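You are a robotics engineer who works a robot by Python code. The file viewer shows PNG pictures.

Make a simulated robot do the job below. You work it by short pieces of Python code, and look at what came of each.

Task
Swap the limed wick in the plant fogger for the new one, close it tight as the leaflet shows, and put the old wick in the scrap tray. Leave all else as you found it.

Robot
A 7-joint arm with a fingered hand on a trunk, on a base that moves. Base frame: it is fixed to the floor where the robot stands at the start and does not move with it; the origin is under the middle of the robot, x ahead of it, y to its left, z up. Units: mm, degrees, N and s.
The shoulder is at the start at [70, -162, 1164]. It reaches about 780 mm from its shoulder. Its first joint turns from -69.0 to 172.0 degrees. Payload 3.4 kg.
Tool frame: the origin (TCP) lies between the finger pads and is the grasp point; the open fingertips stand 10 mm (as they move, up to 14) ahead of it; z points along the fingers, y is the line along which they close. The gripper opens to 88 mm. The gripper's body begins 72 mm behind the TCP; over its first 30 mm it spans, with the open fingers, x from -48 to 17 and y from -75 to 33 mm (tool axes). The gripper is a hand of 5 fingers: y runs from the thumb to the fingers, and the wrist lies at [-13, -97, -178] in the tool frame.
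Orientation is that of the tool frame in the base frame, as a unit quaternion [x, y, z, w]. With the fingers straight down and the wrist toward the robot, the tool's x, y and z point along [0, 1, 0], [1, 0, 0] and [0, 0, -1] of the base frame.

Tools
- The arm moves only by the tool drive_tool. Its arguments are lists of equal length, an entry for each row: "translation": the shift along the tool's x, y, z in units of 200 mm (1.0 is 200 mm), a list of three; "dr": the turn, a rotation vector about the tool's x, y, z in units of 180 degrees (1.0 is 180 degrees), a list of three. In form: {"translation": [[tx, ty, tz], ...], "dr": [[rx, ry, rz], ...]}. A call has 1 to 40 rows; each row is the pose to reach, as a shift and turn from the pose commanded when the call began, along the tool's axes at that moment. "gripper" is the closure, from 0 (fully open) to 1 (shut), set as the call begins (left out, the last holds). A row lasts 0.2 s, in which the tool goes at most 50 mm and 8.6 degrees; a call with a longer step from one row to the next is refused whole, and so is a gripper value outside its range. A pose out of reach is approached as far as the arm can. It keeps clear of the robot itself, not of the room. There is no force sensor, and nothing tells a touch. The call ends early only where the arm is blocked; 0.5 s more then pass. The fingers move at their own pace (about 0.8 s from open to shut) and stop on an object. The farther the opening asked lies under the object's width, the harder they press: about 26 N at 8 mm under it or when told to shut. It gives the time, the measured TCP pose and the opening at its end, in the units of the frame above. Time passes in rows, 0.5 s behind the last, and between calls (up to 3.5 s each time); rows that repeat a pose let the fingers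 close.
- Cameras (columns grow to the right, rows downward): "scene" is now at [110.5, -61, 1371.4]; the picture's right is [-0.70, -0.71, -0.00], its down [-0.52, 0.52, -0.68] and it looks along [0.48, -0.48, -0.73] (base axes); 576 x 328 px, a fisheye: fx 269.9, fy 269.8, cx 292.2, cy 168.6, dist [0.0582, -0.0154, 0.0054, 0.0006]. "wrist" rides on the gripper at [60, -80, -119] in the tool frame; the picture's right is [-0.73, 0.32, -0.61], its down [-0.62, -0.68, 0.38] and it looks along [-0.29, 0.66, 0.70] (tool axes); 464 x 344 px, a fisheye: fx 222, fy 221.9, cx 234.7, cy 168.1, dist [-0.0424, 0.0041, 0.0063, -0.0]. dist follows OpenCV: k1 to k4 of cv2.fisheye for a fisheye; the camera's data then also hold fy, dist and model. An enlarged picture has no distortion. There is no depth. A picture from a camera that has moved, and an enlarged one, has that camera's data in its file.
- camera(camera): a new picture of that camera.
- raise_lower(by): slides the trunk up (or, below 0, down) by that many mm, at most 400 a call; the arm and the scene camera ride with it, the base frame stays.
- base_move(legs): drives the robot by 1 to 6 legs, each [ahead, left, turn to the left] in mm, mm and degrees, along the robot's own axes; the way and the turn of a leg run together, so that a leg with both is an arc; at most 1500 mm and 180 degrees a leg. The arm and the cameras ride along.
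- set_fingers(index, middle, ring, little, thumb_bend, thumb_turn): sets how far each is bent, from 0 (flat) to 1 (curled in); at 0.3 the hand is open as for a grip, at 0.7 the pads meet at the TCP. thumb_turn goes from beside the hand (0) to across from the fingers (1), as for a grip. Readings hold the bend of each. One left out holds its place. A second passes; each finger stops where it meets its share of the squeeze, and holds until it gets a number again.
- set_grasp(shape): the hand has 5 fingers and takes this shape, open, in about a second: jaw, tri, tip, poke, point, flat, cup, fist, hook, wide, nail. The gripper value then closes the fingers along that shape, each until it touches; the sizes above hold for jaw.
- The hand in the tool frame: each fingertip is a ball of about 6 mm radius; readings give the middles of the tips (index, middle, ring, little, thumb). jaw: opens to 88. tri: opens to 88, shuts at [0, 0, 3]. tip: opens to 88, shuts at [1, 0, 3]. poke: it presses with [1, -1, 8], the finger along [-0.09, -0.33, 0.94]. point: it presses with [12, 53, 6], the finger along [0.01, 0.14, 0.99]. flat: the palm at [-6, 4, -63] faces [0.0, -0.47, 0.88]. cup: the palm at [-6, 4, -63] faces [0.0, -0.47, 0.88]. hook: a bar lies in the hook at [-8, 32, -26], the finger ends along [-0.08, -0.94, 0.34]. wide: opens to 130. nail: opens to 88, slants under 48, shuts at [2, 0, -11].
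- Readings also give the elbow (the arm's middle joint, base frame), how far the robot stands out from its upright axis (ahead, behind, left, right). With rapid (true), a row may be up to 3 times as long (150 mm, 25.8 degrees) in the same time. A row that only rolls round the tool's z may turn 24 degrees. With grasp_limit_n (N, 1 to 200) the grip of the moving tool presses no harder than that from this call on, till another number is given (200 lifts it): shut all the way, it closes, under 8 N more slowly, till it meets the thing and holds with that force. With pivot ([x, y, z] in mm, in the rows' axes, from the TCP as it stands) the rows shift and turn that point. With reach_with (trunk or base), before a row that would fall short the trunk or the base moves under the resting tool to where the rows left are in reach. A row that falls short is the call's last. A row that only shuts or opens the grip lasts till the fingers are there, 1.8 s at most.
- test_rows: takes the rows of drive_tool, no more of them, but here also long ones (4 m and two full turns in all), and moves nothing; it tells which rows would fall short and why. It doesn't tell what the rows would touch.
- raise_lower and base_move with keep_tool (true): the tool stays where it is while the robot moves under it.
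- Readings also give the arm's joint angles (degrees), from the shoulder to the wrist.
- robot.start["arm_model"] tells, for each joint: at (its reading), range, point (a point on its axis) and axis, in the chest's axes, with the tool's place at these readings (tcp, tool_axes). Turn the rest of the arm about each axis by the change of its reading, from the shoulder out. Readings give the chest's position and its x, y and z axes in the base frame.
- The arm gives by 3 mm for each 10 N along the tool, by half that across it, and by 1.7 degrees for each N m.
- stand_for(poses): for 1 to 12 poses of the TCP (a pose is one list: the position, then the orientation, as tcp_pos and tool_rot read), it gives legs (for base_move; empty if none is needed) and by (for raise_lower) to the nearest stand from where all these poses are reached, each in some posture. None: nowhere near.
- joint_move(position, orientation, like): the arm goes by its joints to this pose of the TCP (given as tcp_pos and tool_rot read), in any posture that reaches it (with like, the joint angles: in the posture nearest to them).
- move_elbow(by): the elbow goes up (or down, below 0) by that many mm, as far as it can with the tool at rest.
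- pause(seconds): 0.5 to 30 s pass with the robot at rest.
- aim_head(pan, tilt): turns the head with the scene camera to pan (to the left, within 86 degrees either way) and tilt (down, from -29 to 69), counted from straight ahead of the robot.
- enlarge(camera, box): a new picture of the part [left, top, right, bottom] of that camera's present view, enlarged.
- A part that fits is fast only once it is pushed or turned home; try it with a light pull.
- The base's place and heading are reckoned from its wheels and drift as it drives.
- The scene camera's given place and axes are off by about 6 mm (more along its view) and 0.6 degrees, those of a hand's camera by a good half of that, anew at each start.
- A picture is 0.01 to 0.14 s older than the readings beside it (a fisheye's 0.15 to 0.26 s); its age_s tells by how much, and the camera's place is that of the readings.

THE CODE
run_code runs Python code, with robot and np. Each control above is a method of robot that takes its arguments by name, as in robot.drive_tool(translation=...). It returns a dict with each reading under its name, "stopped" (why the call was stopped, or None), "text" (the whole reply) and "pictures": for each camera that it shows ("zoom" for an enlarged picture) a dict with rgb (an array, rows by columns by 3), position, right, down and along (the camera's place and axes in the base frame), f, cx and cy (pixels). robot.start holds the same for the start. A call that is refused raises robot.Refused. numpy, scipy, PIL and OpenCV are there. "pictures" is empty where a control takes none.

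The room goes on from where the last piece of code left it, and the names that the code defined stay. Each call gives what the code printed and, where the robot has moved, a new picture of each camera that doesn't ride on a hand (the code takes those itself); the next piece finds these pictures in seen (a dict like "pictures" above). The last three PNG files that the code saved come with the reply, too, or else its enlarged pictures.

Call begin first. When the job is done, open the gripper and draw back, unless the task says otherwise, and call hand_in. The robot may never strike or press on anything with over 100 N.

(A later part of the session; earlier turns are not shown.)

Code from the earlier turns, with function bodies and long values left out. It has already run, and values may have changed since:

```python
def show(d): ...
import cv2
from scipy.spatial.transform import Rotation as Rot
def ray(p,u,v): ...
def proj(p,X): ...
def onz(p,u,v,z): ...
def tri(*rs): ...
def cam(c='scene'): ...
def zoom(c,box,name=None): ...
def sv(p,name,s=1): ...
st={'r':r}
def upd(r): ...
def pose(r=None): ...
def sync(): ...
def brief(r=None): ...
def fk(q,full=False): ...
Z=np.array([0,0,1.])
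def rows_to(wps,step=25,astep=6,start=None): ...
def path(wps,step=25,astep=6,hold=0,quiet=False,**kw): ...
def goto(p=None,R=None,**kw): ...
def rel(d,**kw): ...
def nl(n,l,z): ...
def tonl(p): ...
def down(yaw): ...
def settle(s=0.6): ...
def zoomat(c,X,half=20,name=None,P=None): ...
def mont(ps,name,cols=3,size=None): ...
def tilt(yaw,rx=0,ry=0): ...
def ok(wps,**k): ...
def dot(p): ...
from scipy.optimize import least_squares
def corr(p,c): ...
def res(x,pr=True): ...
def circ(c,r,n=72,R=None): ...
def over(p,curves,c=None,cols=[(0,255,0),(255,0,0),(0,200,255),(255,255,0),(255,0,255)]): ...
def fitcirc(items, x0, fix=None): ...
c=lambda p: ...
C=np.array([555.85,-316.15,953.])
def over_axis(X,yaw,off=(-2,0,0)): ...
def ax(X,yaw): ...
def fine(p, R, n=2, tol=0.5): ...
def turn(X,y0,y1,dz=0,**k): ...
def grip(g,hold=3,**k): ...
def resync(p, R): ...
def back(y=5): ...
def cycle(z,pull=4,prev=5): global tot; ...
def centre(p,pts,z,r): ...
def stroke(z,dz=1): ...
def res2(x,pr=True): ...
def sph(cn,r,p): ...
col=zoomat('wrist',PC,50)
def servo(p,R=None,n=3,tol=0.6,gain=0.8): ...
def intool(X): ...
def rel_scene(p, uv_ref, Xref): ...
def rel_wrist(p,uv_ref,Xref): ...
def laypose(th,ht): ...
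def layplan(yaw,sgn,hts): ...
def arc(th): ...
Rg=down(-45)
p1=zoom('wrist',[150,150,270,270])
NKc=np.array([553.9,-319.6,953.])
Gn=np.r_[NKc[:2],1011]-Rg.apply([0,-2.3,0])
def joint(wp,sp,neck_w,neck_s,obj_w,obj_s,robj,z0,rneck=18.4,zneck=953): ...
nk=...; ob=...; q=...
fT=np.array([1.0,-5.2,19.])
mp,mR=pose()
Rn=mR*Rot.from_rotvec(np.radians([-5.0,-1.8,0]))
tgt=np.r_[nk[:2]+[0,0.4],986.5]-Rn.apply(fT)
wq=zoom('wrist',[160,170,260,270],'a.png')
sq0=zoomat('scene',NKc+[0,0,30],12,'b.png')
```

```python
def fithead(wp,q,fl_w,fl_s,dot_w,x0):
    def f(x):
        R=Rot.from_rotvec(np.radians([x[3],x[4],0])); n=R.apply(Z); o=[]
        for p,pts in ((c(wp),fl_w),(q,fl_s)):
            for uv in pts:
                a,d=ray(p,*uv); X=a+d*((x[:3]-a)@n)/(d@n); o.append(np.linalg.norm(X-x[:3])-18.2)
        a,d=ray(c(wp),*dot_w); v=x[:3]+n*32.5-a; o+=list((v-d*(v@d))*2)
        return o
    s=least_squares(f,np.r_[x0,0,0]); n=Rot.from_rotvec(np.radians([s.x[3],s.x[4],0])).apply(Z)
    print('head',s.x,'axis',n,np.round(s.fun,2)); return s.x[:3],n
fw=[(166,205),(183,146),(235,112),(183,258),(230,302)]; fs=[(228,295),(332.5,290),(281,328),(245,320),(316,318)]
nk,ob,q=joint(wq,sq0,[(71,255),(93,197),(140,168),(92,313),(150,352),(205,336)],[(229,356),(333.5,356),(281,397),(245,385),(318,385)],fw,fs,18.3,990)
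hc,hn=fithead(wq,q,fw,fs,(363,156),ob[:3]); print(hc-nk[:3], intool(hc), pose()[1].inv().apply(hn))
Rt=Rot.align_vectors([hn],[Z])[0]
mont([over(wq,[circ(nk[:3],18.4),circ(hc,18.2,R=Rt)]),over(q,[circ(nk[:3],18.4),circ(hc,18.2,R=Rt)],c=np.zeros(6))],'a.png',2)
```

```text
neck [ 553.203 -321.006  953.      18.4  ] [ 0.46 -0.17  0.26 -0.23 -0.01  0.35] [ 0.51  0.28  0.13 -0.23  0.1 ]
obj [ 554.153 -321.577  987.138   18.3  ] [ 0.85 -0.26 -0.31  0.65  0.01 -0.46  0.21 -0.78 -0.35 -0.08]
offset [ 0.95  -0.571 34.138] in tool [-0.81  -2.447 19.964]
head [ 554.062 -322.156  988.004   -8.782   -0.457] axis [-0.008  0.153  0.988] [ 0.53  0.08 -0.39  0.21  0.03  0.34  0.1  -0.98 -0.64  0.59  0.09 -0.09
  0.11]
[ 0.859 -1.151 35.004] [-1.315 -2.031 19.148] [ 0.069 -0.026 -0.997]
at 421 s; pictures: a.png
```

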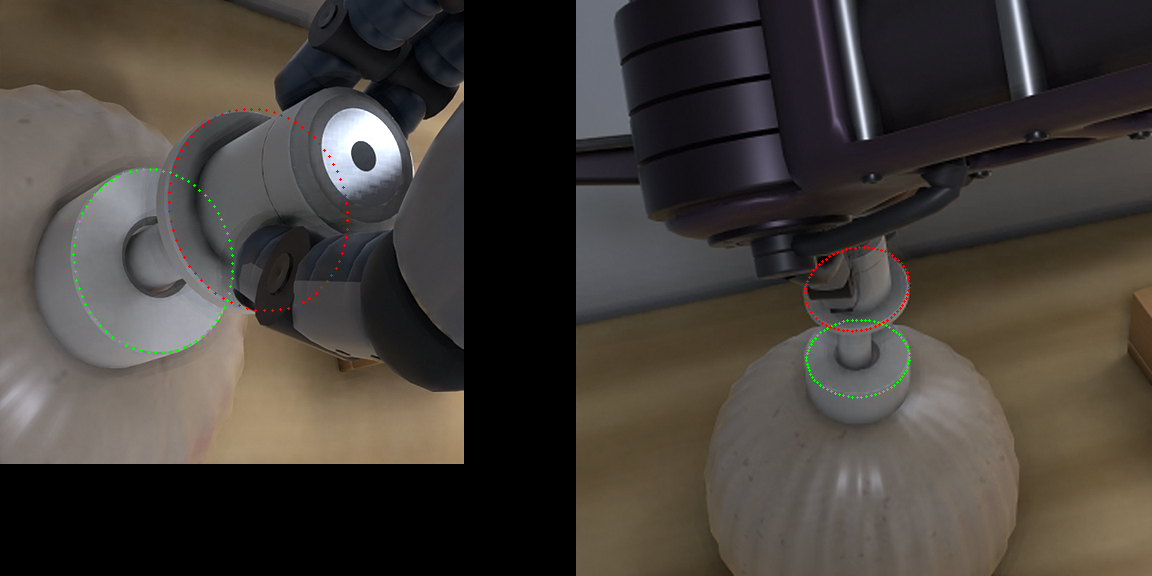

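```python
p3=zoom('wrist',[150,150,270,270])
def edges(p):
    g=cv2.GaussianBlur(cv2.cvtColor(p['rgb'],cv2.COLOR_RGB2GRAY),(0,0),1); return cv2.Canny(g,15,40)>0
im=p3['rgb'].copy(); im[edges(p1)]=(0,255,0)
a=cv2.resize(im[110:370,140:420],None,fx=3,fy=3,interpolation=cv2.INTER_CUBIC)
b=cv2.resize(p1['rgb'][110:370,140:420],None,fx=3,fy=3,interpolation=cv2.INTER_CUBIC)
mont([a,b],'a.png',2)
```

```text
at 421 s; pictures: a.png
```

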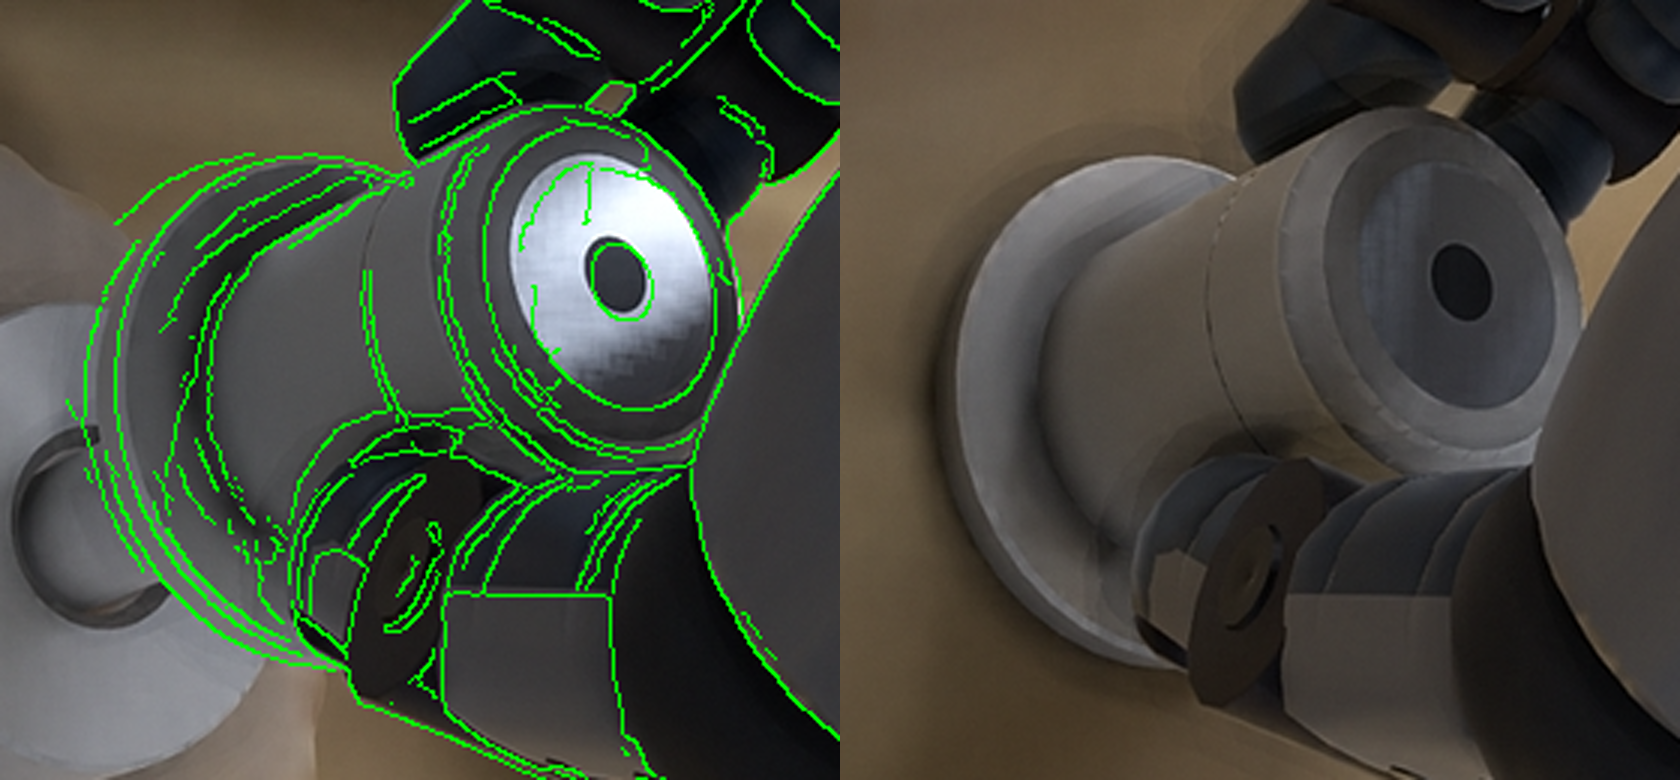

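```python
def toolcam(p,tp):
    # picture expressed in the tool frame, using the pose it was taken at
    q=dict(c(p)); mp,mR=tp
    q['position']=mR.inv().apply(q['position']-mp)
    for k_ in ('right','down','along'): q[k_]=mR.inv().apply(q[k_])
    return q
tq=toolcam(p3,pose())
for zt in (-10.5,-12): print('dot now',onz(tq,140+617/3,110+274/3,zt),'dot p1',onz(tq,347,203.5,zt))
fl=[(140+118/3,110+380/3),(140+160/3,110+245/3),(140+300/3,110+157/3),(140+170/3,110+555/3),(140+280/3,110+645/3)]
for zt in (20,21.5): print(fitcirc([(tq,fl)],[0,-2,zt,18],fix={2:zt}))
Gn=np.r_[553.7,-320.0,1007]-Rg.apply([0.2,-2.3,0])
mp,mR=pose()
goto(st['cp']+(Gn-mp),(Rg*mR.inv())*st['cR'],step=4,astep=2,quiet=True); servo(Gn,Rg,n=2)
wq=zoom('wrist',[160,170,260,270],'a.png'); sq0=zoomat('scene',NKc+[0,0,30],12,'b.png')
```

```text
dot now [ -0.833  -0.862 -10.5  ] dot p1 [ -1.272  -1.064 -10.5  ]
dot now [ -0.006  -1.929 -12.   ] dot p1 [ -0.439  -2.129 -12.   ]
(array([-0.558, -2.573, 20.   , 18.095]), array([ 0.07, -0.17,  0.08,  0.1 , -0.09]))
(array([-1.199, -1.76 , 21.5  , 18.292]), array([ 0.07, -0.17,  0.08,  0.11, -0.09]))
t 424.0 tcp [ 555.  -320.4 1005.3] x [0.708 0.706 0.003] y [ 0.706 -0.708 -0.001] z [ 0.001  0.003 -1.   ] w 17.8 q [91.0, 20.7, -125.0, 73.9, -122.8, 56.5, -78.3] stopped None
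at 424 s; pictures: scene, a.png, b.png
```

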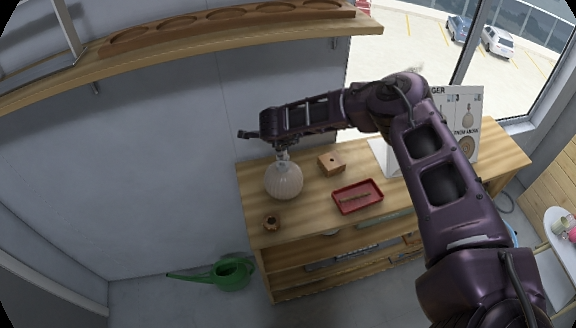

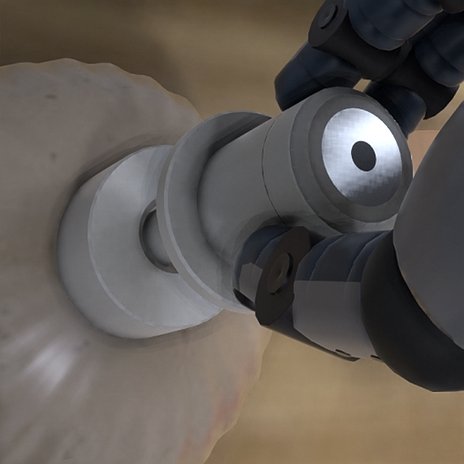

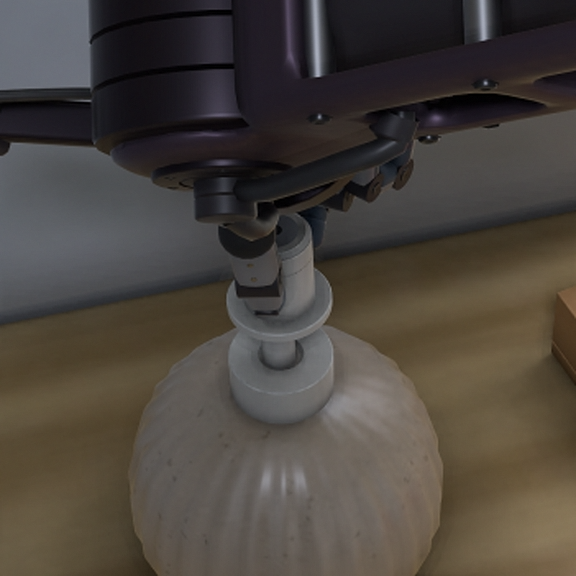

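```python
nk,e=fitcirc([(c(wq),[(88,230),(109,175),(150,147),(108,290),(165,327),(210,318)])],[*NKc[:2],953,18.4],fix={2:953}); print(nk,e,intool(nk[:3]))
ws=[];ss=[]
for d in ([0,0,-5],[0,0,-5]):
    rel(d,step=2,quiet=True); settle(0.7); brief(); print(st['r']['fingertips'])
    ws.append(zoom('wrist',[160,170,260,270])); ss.append(zoomat('scene',NKc+[0,0,30],12))
mont(ws,'a.png',2); mont(ss,'b.png',2)
```

```text
[ 554.408 -320.908  953.      18.566] [ 0.26 -0.16  0.03 -0.17  0.    0.03] [-0.914 -0.002 52.298]
t 425.8 tcp [ 554.1 -321.4 1000.6] x [0.708 0.706 0.003] y [ 0.706 -0.708 -0.001] z [ 0.001  0.003 -1.   ] w 17.8 q [90.5, 20.5, -125.0, 73.4, -123.1, 56.1, -78.2] stopped None
[[6.8, 12.3, 3.3], [-7.8, 13.3, 3.0], [-21.1, -4.5, -52.4], [-30.9, -5.1, -57.9], [0.0, -18.4, 1.4]]
t 427.4 tcp [ 555.1 -321.6  997. ] x [0.708 0.706 0.003] y [ 0.706 -0.708 -0.001] z [ 0.001  0.003 -1.   ] w 16.0 q [89.8, 20.3, -125.1, 72.7, -123.5, 55.7, -78.0] stopped None
[[6.8, 12.3, 3.3], [-7.8, 13.1, 3.9], [-21.1, -4.4, -52.6], [-30.9, -5.1, -57.9], [-0.8, -19.1, 2.1]]
at 427 s; pictures: scene, a.png, b.png
```

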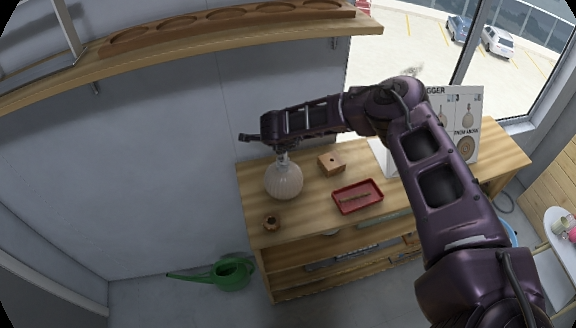

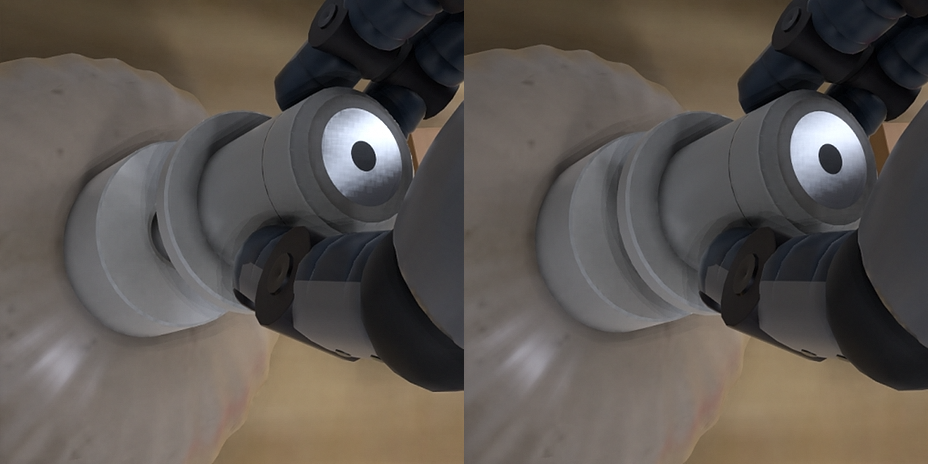

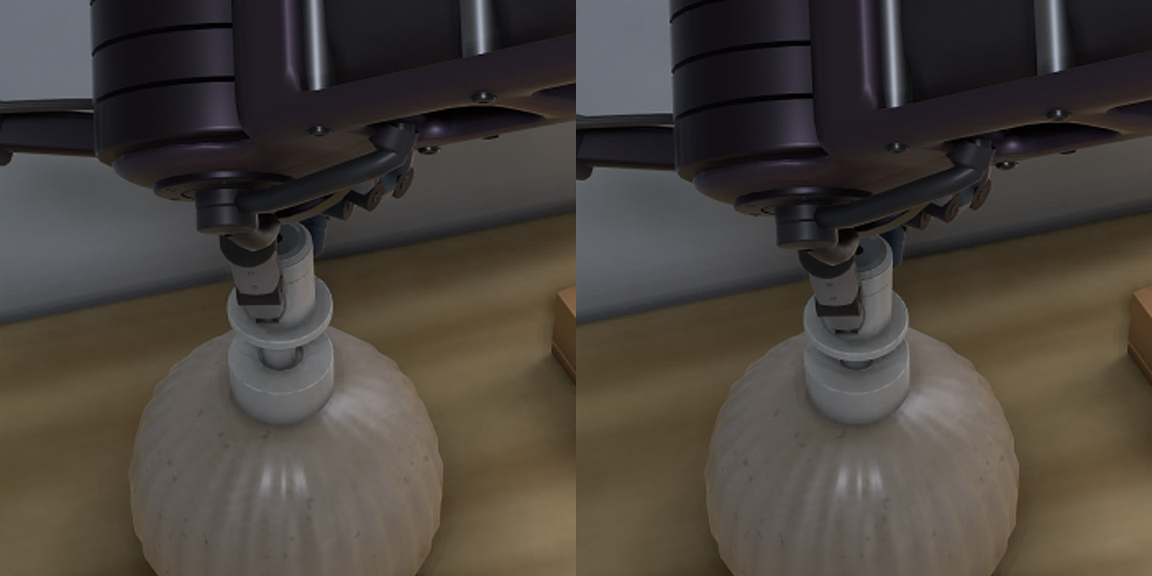

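```python
ws=[];ss=[]
for d in ([0,0,-7],[0,0,-7],[0,0,-5]):
    rel(d,step=2.5,quiet=True); settle(0.7); brief(); print(st['r']['fingertips'])
    ws.append(zoom('wrist',[160,170,260,270])); ss.append(zoomat('scene',NKc+[0,0,30],12))
mont(ws,'a.png',3); mont(ss,'b.png',3,size=460)
```

```text
t 429.1 tcp [ 554.2 -321.9  989.2] x [0.708 0.706 0.003] y [ 0.706 -0.708 -0.001] z [ 0.001  0.003 -1.   ] w 16.0 q [88.8, 19.9, -125.2, 71.7, -124.0, 55.2, -77.7] stopped None
[[8.1, 12.5, 4.4], [-7.8, 13.1, 3.9], [-21.1, -5.3, -52.5], [-29.9, -4.4, -57.2], [-0.8, -19.1, 2.1]]
t 430.8 tcp [ 554.9 -322.6  982.3] x [0.707 0.707 0.003] y [ 0.707 -0.707 -0.001] z [ 0.001  0.003 -1.   ] w 15.8 q [87.8, 19.5, -125.4, 70.8, -124.5, 54.6, -77.4] stopped None
[[8.1, 12.5, 4.4], [-7.8, 13.1, 4.6], [-21.0, -5.3, -52.1], [-31.1, -5.2, -56.4], [0.1, -19.1, 3.1]]
t 432.2 tcp [ 553.9 -320.5  977.4] x [0.707 0.707 0.004] y [ 0.707 -0.707  0.002] z [ 0.004  0.002 -1.   ] w 15.8 q [87.3, 19.4, -125.4, 70.3, -124.9, 54.3, -77.2] stopped None
[[8.1, 12.5, 4.4], [-7.8, 13.1, 4.6], [-21.0, -5.3, -52.1], [-31.1, -5.2, -56.4], [0.1, -19.1, 3.1]]
at 432 s; pictures: scene, a.png, b.png
```

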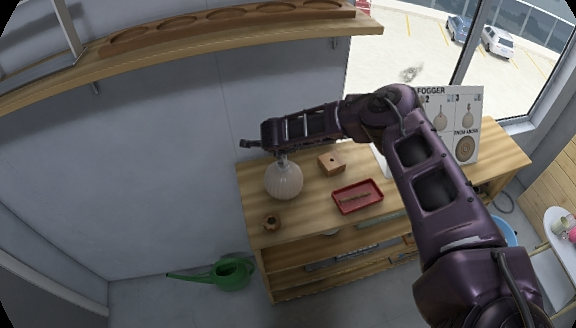

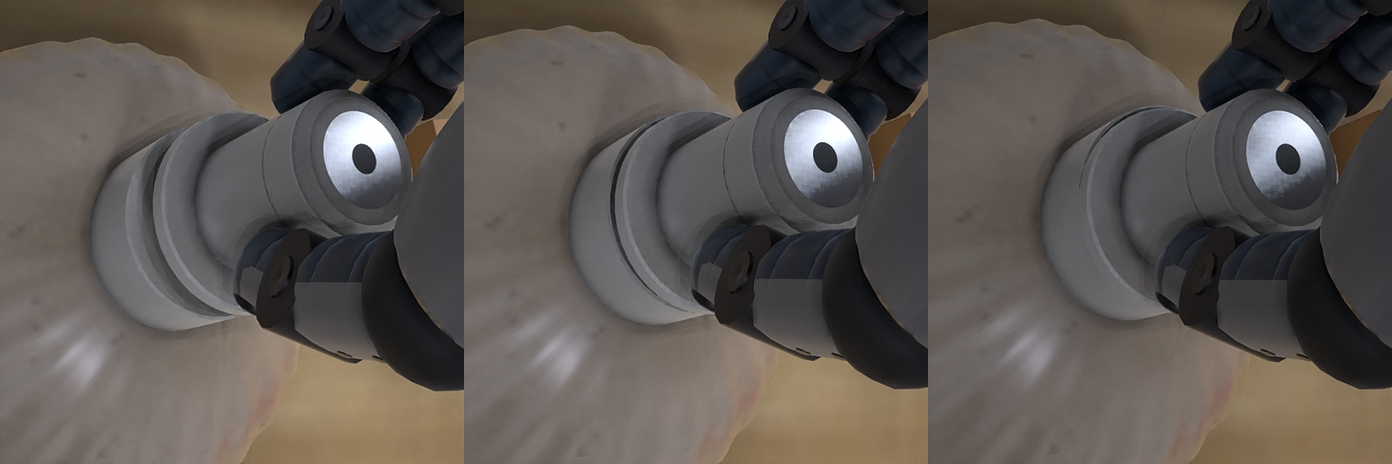

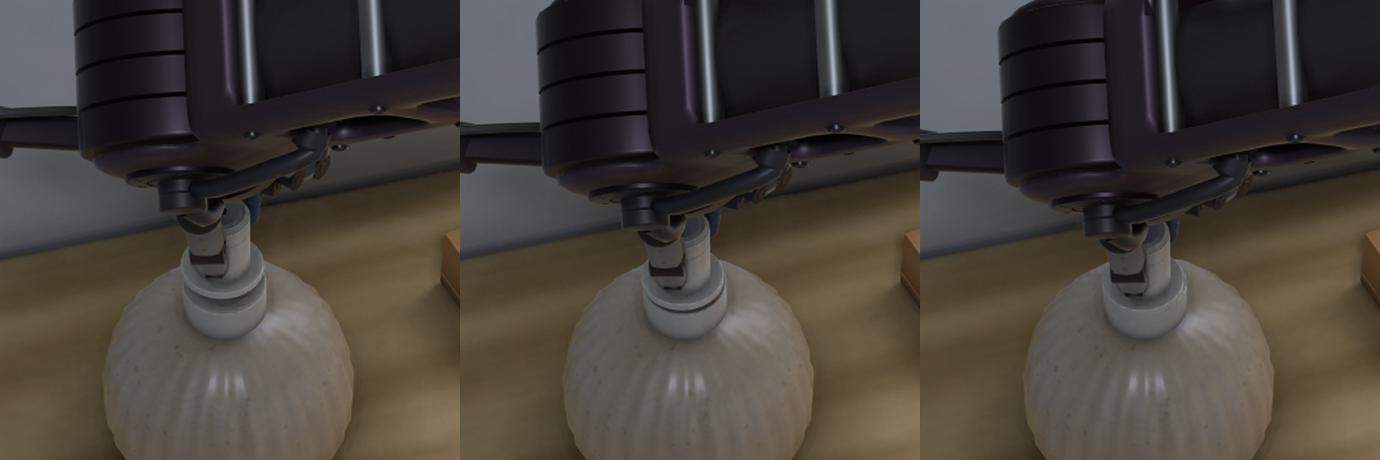

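```python
rel([0,0,-1.5],quiet=True); settle(0.5); brief()
grip(0.4); settle(0.6)
rel([0,0,55],step=12,quiet=True)
hv=[]
for R,off in [(down(-5),(30,30,45)),(down(-45),(25,15,40)),(down(-85),(20,10,40))]:
    p=np.r_[C[:2],989]-R.apply(off); goto(p,R,quiet=True); settle(0.8); hv.append(zoomat('wrist',[*C[:2],970],35))
mont(hv,'a.png',3); zoomat('scene',NKc+[0,0,15],12,'b.png');
```

```text
t 433.1 tcp [ 554.  -321.4  976.7] x [0.707 0.707 0.003] y [ 0.707 -0.707 -0.001] z [ 0.001  0.003 -1.   ] w 17.5 q [87.2, 19.4, -125.4, 70.2, -124.9, 54.1, -77.3] stopped None
at 445 s; pictures: scene, a.png, b.png
```

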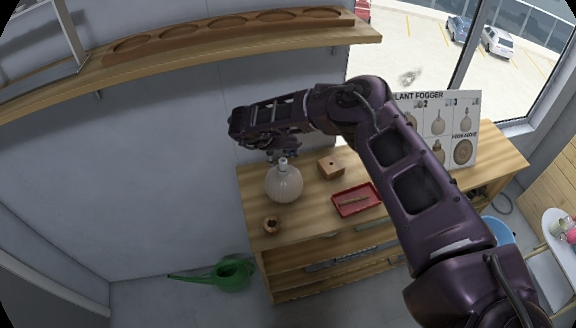

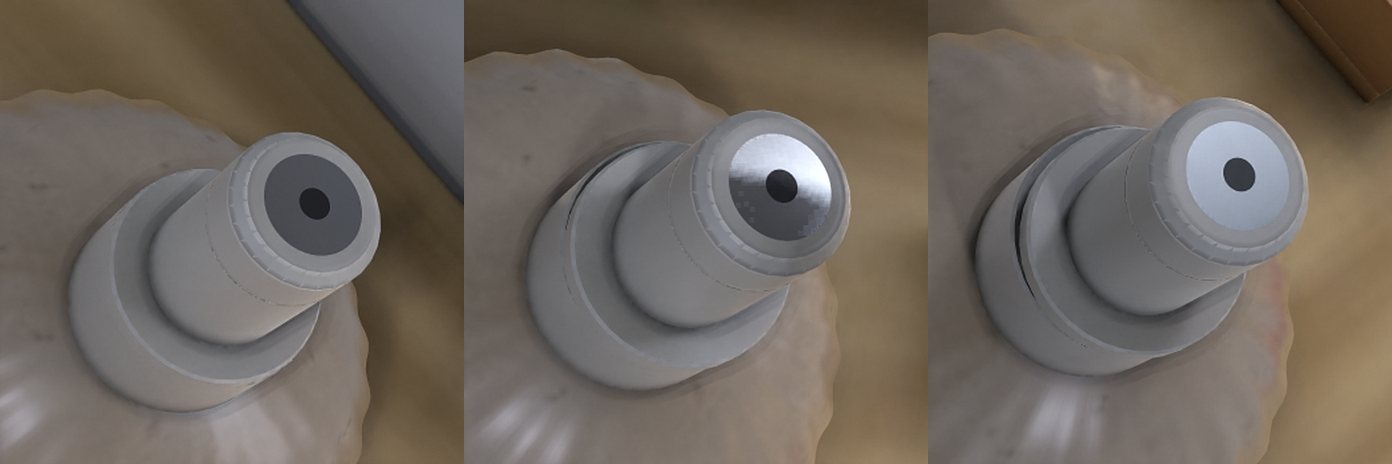

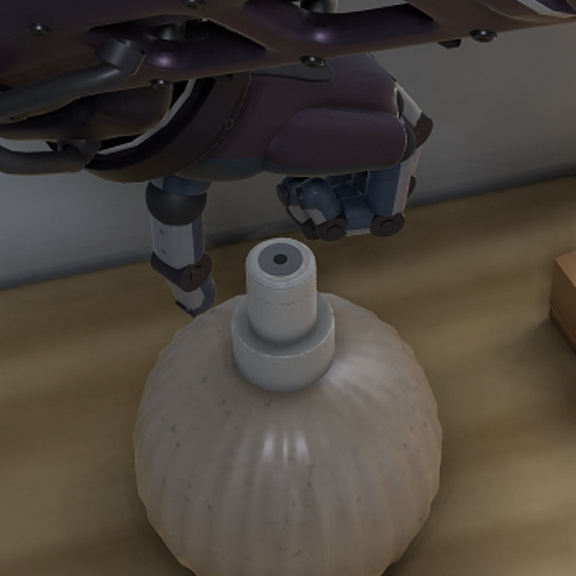

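```python
uv=[(314.5,203.5),(781.7-464,186),(1239-928,174.5)]
H1,e=tri(*[ray(c(p),*u) for p,u in zip(hv,uv)]); print('head top',H1,e,st['r']['chest position'])
print(fitcirc([(c(col),[(1122-928,680-464),(1170-928,619-464),(1239-928,690-464),(1180-928,749-464)])],[461,-221,861,14],fix={2:861}))
print(fitcirc([(c(col),[(1066-928,680-464),(1165-928,570-464),(1281-928,690-464),(1170-928,812-464)])],[461,-221,861,25],fix={2:861}))
Rc=down(-70); Gc=np.array([461.5,-221,854.5])
grip(0.15)
path([(np.r_[nl(540,-90,0)[:2],1030],Rc),(Gc+[0,0,55],Rc)],quiet=True); servo(Gc+[0,0,55],Rc,n=1)
cv1=zoomat('wrist',Gc,45,'a.png')
```

```text
head top [ 552.516 -321.415  987.756] [0.4, 0.2, 0.6] [1.1, -2.1, 1350.8]
(array([ 460.51 , -220.143,  861.   ,   13.709]), array([ 0.03, -0.02,  0.02, -0.03]))
(array([ 460.313, -219.545,  861.   ,   25.106]), array([-0.08,  0.07, -0.06,  0.07]))
t 450.3 tcp [ 461.6 -220.6  909.5] x [0.937 0.348 0.002] y [ 0.348 -0.937 -0.002] z [ 0.002  0.002 -1.   ] w 75.0 q [79.5, 5.6, -132.8, 78.5, -122.4, 73.2, -34.5] stopped None
at 450 s; pictures: scene, a.png
```

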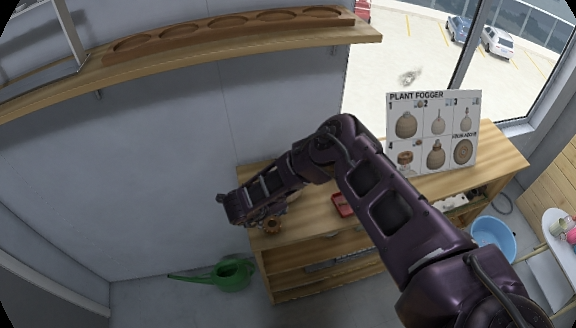

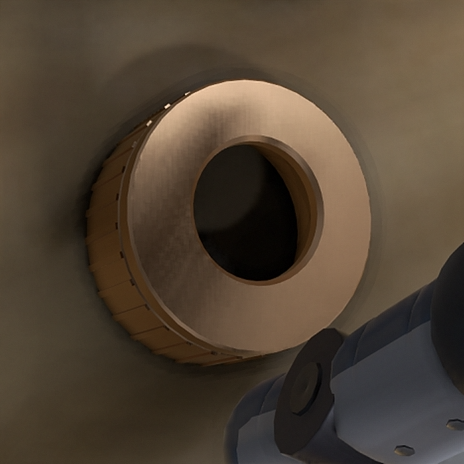

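```python
x,e=fitcirc([(c(cv1),[(193,200),(250,135),(324,208),(262,285)])],[461,-221,861,14],fix={2:861}); print(x,e)
CL=(x[:2]+np.array([460.5,-220.1]))/2
Gc=np.r_[CL,854]-Rc.apply([-0.5,-0.8,0])
goto(st['cp']+(Gc-pose()[0]),step=10,quiet=True); servo(Gc,Rc)
k0=zoom('wrist',[150,140,290,280])
r=grip(1.0,hold=2,grasp_limit_n=8); settle(1.0); brief(); print(st['r']['fingertips'])
k1=zoom('wrist',[150,140,290,280]); k1['tp']=pose()
rel([0,0,25],step=5); settle(0.7); print(st['r']['fingertips'])
k2=zoom('wrist',[150,140,290,280]); mont([k0,k1,k2],'a.png',3)
```

```text
[ 461.073 -219.999  861.      13.96 ] [-0.08  0.08 -0.07  0.07]
t 454.3 tcp [ 461.9 -220.5  854.4] x [0.937 0.348 0.002] y [ 0.348 -0.937 -0.002] z [ 0.002  0.002 -1.   ] w 75.0 q [68.6, 4.0, -129.3, 65.3, -128.6, 70.6, -38.8] stopped None
t 457.5 tcp [ 461.8 -220.5  854.3] x [0.937 0.348 0.002] y [ 0.348 -0.937 -0.002] z [ 0.002  0.002 -1.   ] w 44.5 q [68.6, 4.0, -129.3, 65.3, -128.6, 70.6, -38.8] stopped None
[[8.0, 25.9, 3.1], [-8.3, 26.3, 3.2], [-21.7, -6.1, -53.9], [-31.2, -6.0, -59.2], [-0.5, -31.7, 3.5]]
t 459.1 tcp [ 461.8 -220.8  879.2] x [0.937 0.348 0.002] y [ 0.348 -0.937 -0.002] z [ 0.002  0.002 -1.   ] w 44.5 q [72.2, 5.9, -128.6, 71.4, -127.7, 73.2, -37.9] stopped None
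[[6.8, 26.1, 3.0], [-8.1, 26.5, 3.0], [-21.6, -3.6, -53.9], [-31.1, -4.6, -58.6], [0.9, -31.7, 2.5]]
at 460 s; pictures: scene, a.png
```

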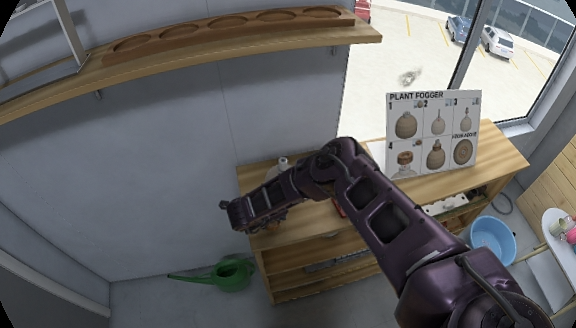

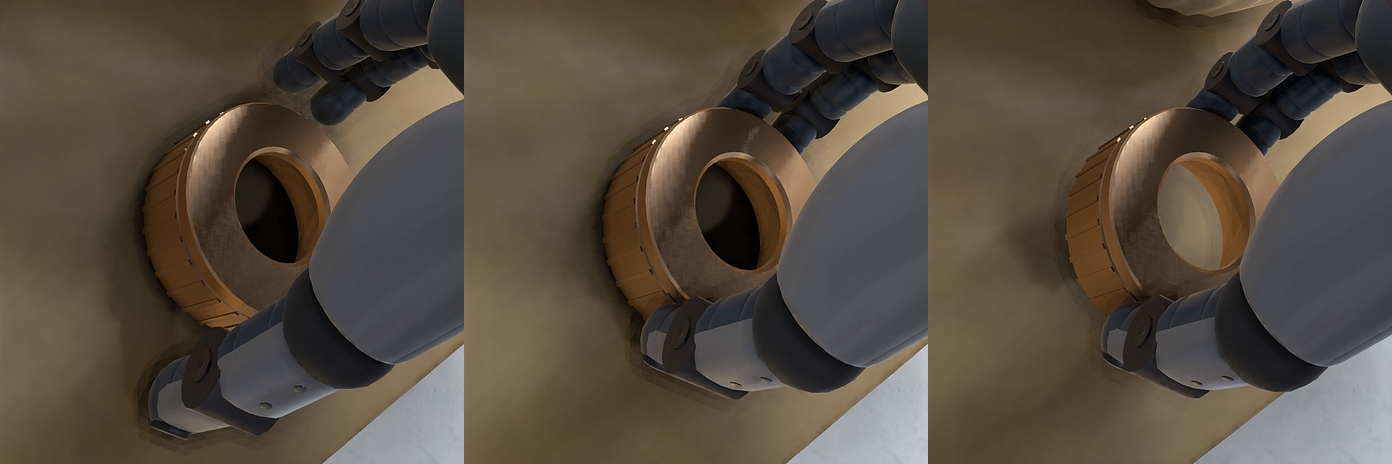

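```python
tq=toolcam(k2,pose())
x,e=fitcirc([(tq,[(1157-928,205),(1195-928,152),(1225-928,160),(1210-928,270),(1175-928,252),(1254-928,215)])],[0,-2,-7,14],fix={3:13.9}); print(x,e)
x,e=fitcirc([(tq,[(1157-928,205),(1195-928,152),(1225-928,160),(1210-928,270),(1175-928,252),(1254-928,215)])],[0,-2,-7,14],fix={2:-7}); print(x,e)
cT=np.array([x[0],x[1],0])
HC=np.array([553.0,-321.0])
Gn=np.r_[HC,1012]-Rg.apply(cT)
path([(np.r_[st['cp'][:2],1030],st['cR']),(Gn+[0,0,18],Rg),(Gn,Rg)],step=15,quiet=True); servo(Gn,Rg,n=2)
wq=zoom('wrist',[150,150,280,280],'a.png'); sq0=zoomat('scene',NKc+[0,0,30],12,'b.png'); print(st['r']['fingertips'])
```

```text
[ 0.835 -3.314 -6.107 13.9  ] [-0.   -0.3   0.27 -0.26  0.27 -0.  ]
[ 1.305 -3.916 -7.    13.785] [ 0.   -0.3   0.27 -0.25  0.27  0.  ]
t 467.2 tcp [ 555.3 -325.4 1012. ] x [0.71  0.704 0.001] y [ 0.704 -0.71   0.003] z [ 0.003 -0.001 -1.   ] w 44.9 q [89.5, 21.1, -123.7, 73.2, -124.2, 56.7, -78.6] stopped None
[[6.8, 26.1, 3.0], [-8.9, 26.7, 3.0], [-21.6, -3.6, -53.9], [-31.1, -4.6, -58.6], [0.7, -31.3, 2.7]]
at 467 s; pictures: scene, a.png, b.png
```

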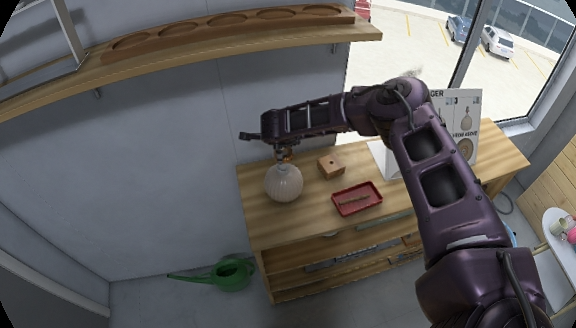

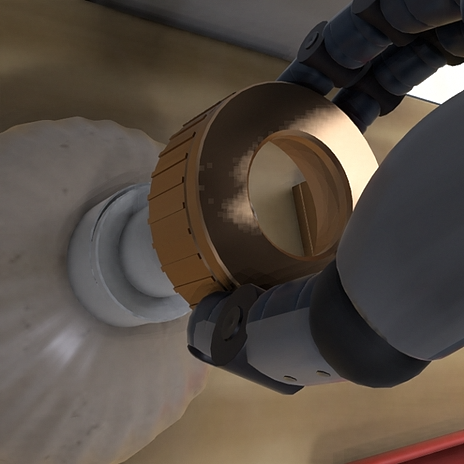

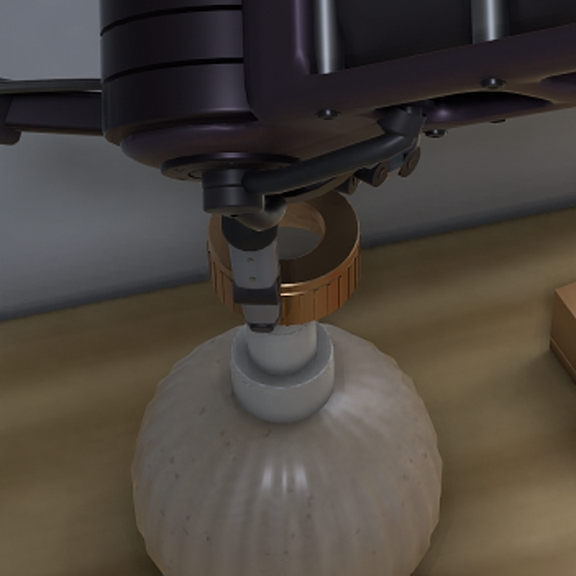

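```python
cT=np.array([-0.3,-2.4,0])
rel([0,2.2,-6],step=4,quiet=True); rel([0,0,-14],step=4,quiet=True); settle(0.7); brief()
wq=zoom('wrist',[170,160,260,250],'a.png'); sq0=zoomat('scene',NKc+[0,0,30],12,'b.png'); print(st['r']['fingertips'])
```

```text
t 470.1 tcp [ 555.3 -321.4  992.7] x [0.71  0.704 0.001] y [ 0.704 -0.71   0.003] z [ 0.003 -0.001 -1.   ] w 44.8 q [86.9, 19.8, -124.0, 70.6, -125.6, 55.4, -77.6] stopped None
[[6.8, 26.1, 3.0], [-7.1, 26.6, 3.4], [-21.6, -3.6, -53.9], [-31.1, -4.6, -58.6], [0.7, -31.3, 2.7]]
at 470 s; pictures: scene, a.png, b.png
```

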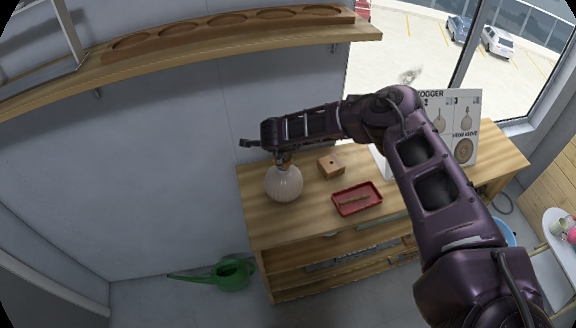

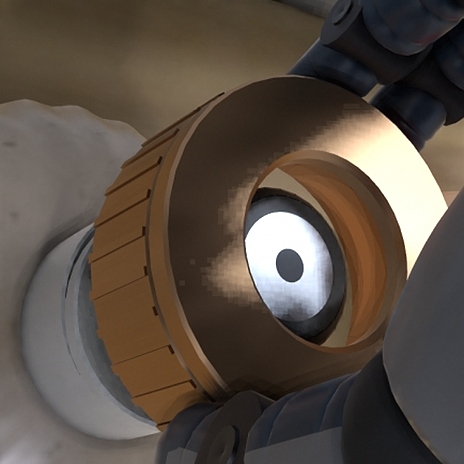

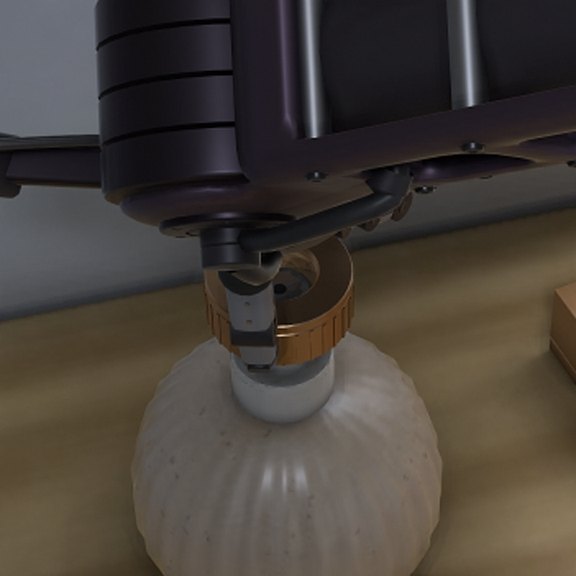

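```python
ws=[];ss=[]
for d in ([0,0,-8],[0,0,-10],[0,0,-10]):
    rel(d,step=3,quiet=True); settle(0.7); brief(); print(st['r']['fingertips'])
    ws.append(zoom('wrist',[160,155,270,265])); ss.append(zoomat('scene',NKc+[0,0,15],12))
mont(ws,'a.png',3); mont(ss,'b.png',3,size=460)
```

```text
t 471.7 tcp [ 556.  -322.8  984.9] x [0.71  0.704 0.001] y [ 0.704 -0.71   0.003] z [ 0.003 -0.001 -1.   ] w 44.8 q [85.8, 19.4, -124.1, 69.2, -126.1, 54.6, -77.6] stopped None
[[6.8, 26.1, 3.0], [-7.1, 26.6, 3.4], [-21.6, -3.6, -53.9], [-31.1, -4.6, -58.6], [0.7, -31.3, 2.7]]
t 473.6 tcp [ 556.4 -322.5  973.1] x [0.71  0.704 0.001] y [ 0.704 -0.71   0.003] z [ 0.003 -0.001 -1.   ] w 42.9 q [84.4, 18.7, -124.2, 67.6, -126.7, 53.7, -77.2] stopped None
[[7.6, 26.5, 3.4], [-8.8, 27.1, 3.4], [-21.6, -3.6, -53.9], [-31.1, -4.6, -58.6], [-0.1, -30.7, 1.8]]
t 475.4 tcp [ 555.8 -322.   966.2] x [0.71  0.704 0.001] y [ 0.704 -0.71   0.003] z [ 0.003 -0.001 -1.   ] w 43.3 q [83.2, 18.2, -124.4, 66.1, -127.2, 52.9, -77.1] stopped None
[[7.6, 26.5, 3.4], [-6.2, 26.7, 3.3], [-21.6, -3.6, -53.9], [-31.1, -4.6, -58.6], [-0.8, -32.0, 1.9]]
at 475 s; pictures: scene, a.png, b.png
```

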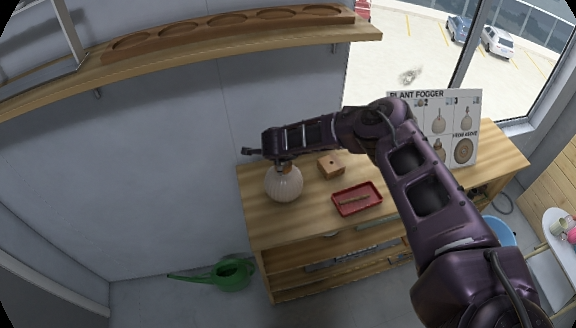

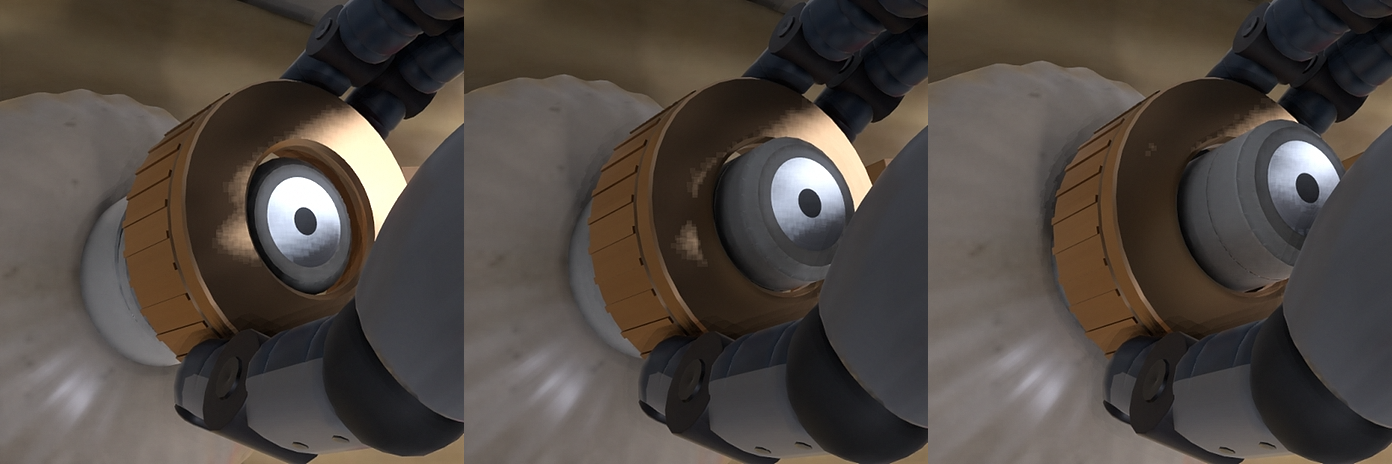

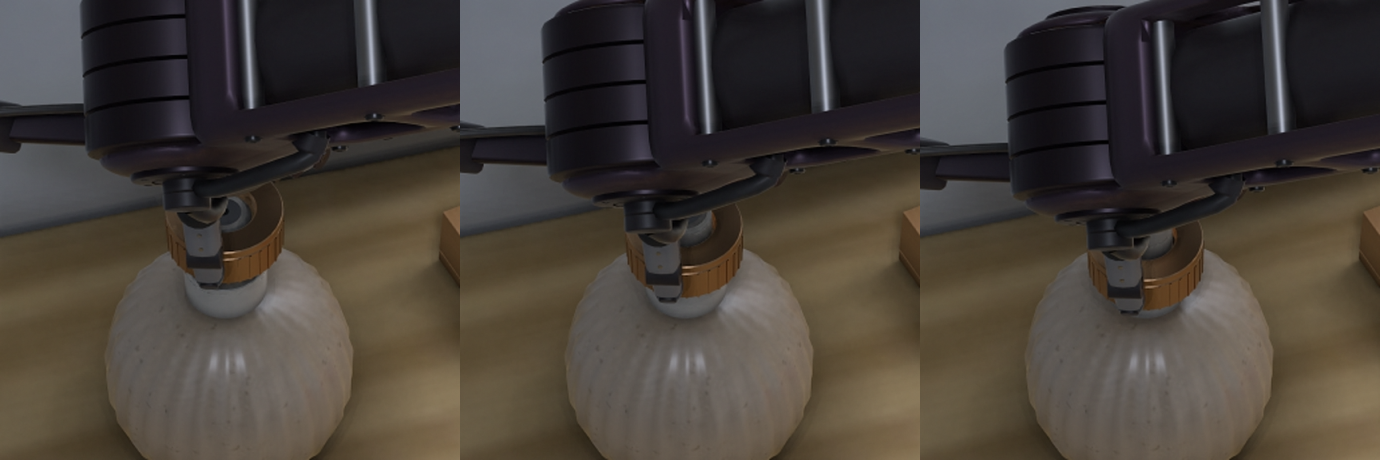

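```python
ws=[];ss=[]
def snap():
    ws.append(zoom('wrist',[160,155,270,265])); ss.append(zoomat('scene',NKc+[0,0,-15],12))
rel([0,0,-7],step=2.5,quiet=True); settle(0.7); brief(); snap()
def spin(d,dz=0,piv=np.zeros(3),astep=6,**k):
    p0,R0=st['cp'].copy(),st['cR']; cpt=p0+R0.apply(piv); n=int(np.ceil(abs(d)/astep)); w=[]
    for i in range(1,n+1):
        R=Rot.from_rotvec([0,0,np.radians(d*i/n)])*R0; w.append((cpt+[0,0,dz*i/n]-R.apply(piv),R))
    return path(w,astep=astep+0.1,**k)
spin(50,-1,cT,quiet=True); settle(0.7); brief(); print(st['r']['fingertips']); snap()
mont(ws,'a.png',2); mont(ss,'b.png',2)
```

```text
t 477.0 tcp [ 555.4 -321.6  959.8] x [0.712 0.702 0.005] y [ 0.702 -0.713  0.004] z [ 0.006  0.    -1.   ] w 43.2 q [82.3, 17.7, -124.4, 64.8, -127.4, 52.3, -77.2] stopped None
t 480.1 tcp [ 552.7 -317.9  957.1] x [-0.083  0.997  0.   ] y [0.997 0.083 0.   ] z [ 0.  0. -1.] w 41.2 q [82.1, 26.4, -124.6, 63.7, -103.2, 18.1, -146.2] stopped None
[[7.0, 20.5, 3.4], [-7.3, 25.0, 2.5], [-21.0, -4.0, -54.4], [-31.1, -4.6, -58.6], [-2.2, -32.2, 2.0]]
at 480 s; pictures: scene, a.png, b.png
```

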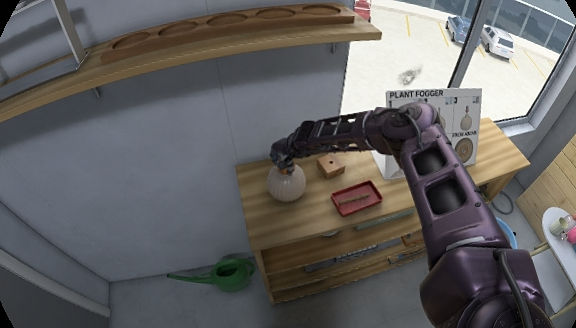

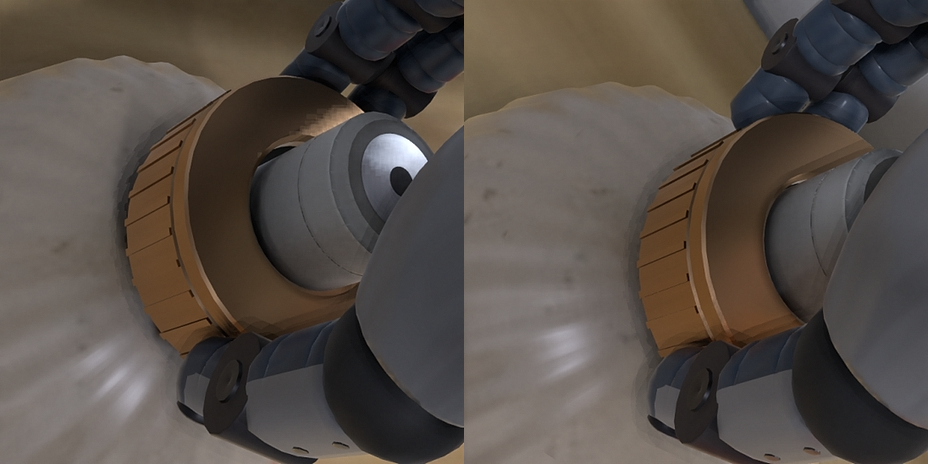

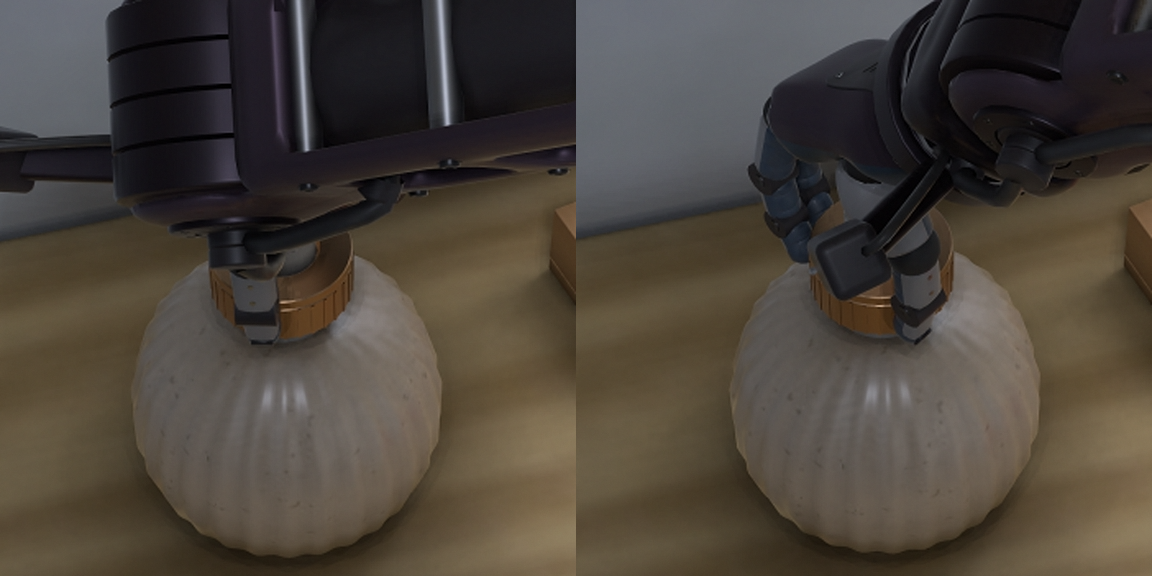

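```python
grip(0.05); settle(0.7); brief()
rel([0,0,75],step=12,quiet=True)
C[:2]=[552,-327]
hv=[]
for R,off in [(down(-5),(30,30,45)),(down(-45),(25,15,40)),(down(-85),(20,10,40))]:
    p=np.r_[C[:2],989]-R.apply(off); goto(p,R,quiet=True); settle(0.8); hv.append(zoomat('wrist',[*C[:2],970],40))
mont(hv,'a.png',3); zoomat('scene',np.r_[C[:2],940],12,'b.png');
```

```text
t 482.7 tcp [ 555.6 -320.7  959.1] x [-0.089  0.996 -0.   ] y [0.996 0.089 0.003] z [ 0.003  0.    -1.   ] w 84.7 q [82.3, 26.5, -124.5, 63.5, -102.5, 18.1, -147.1] stopped None
at 491 s; pictures: scene, a.png, b.png
```

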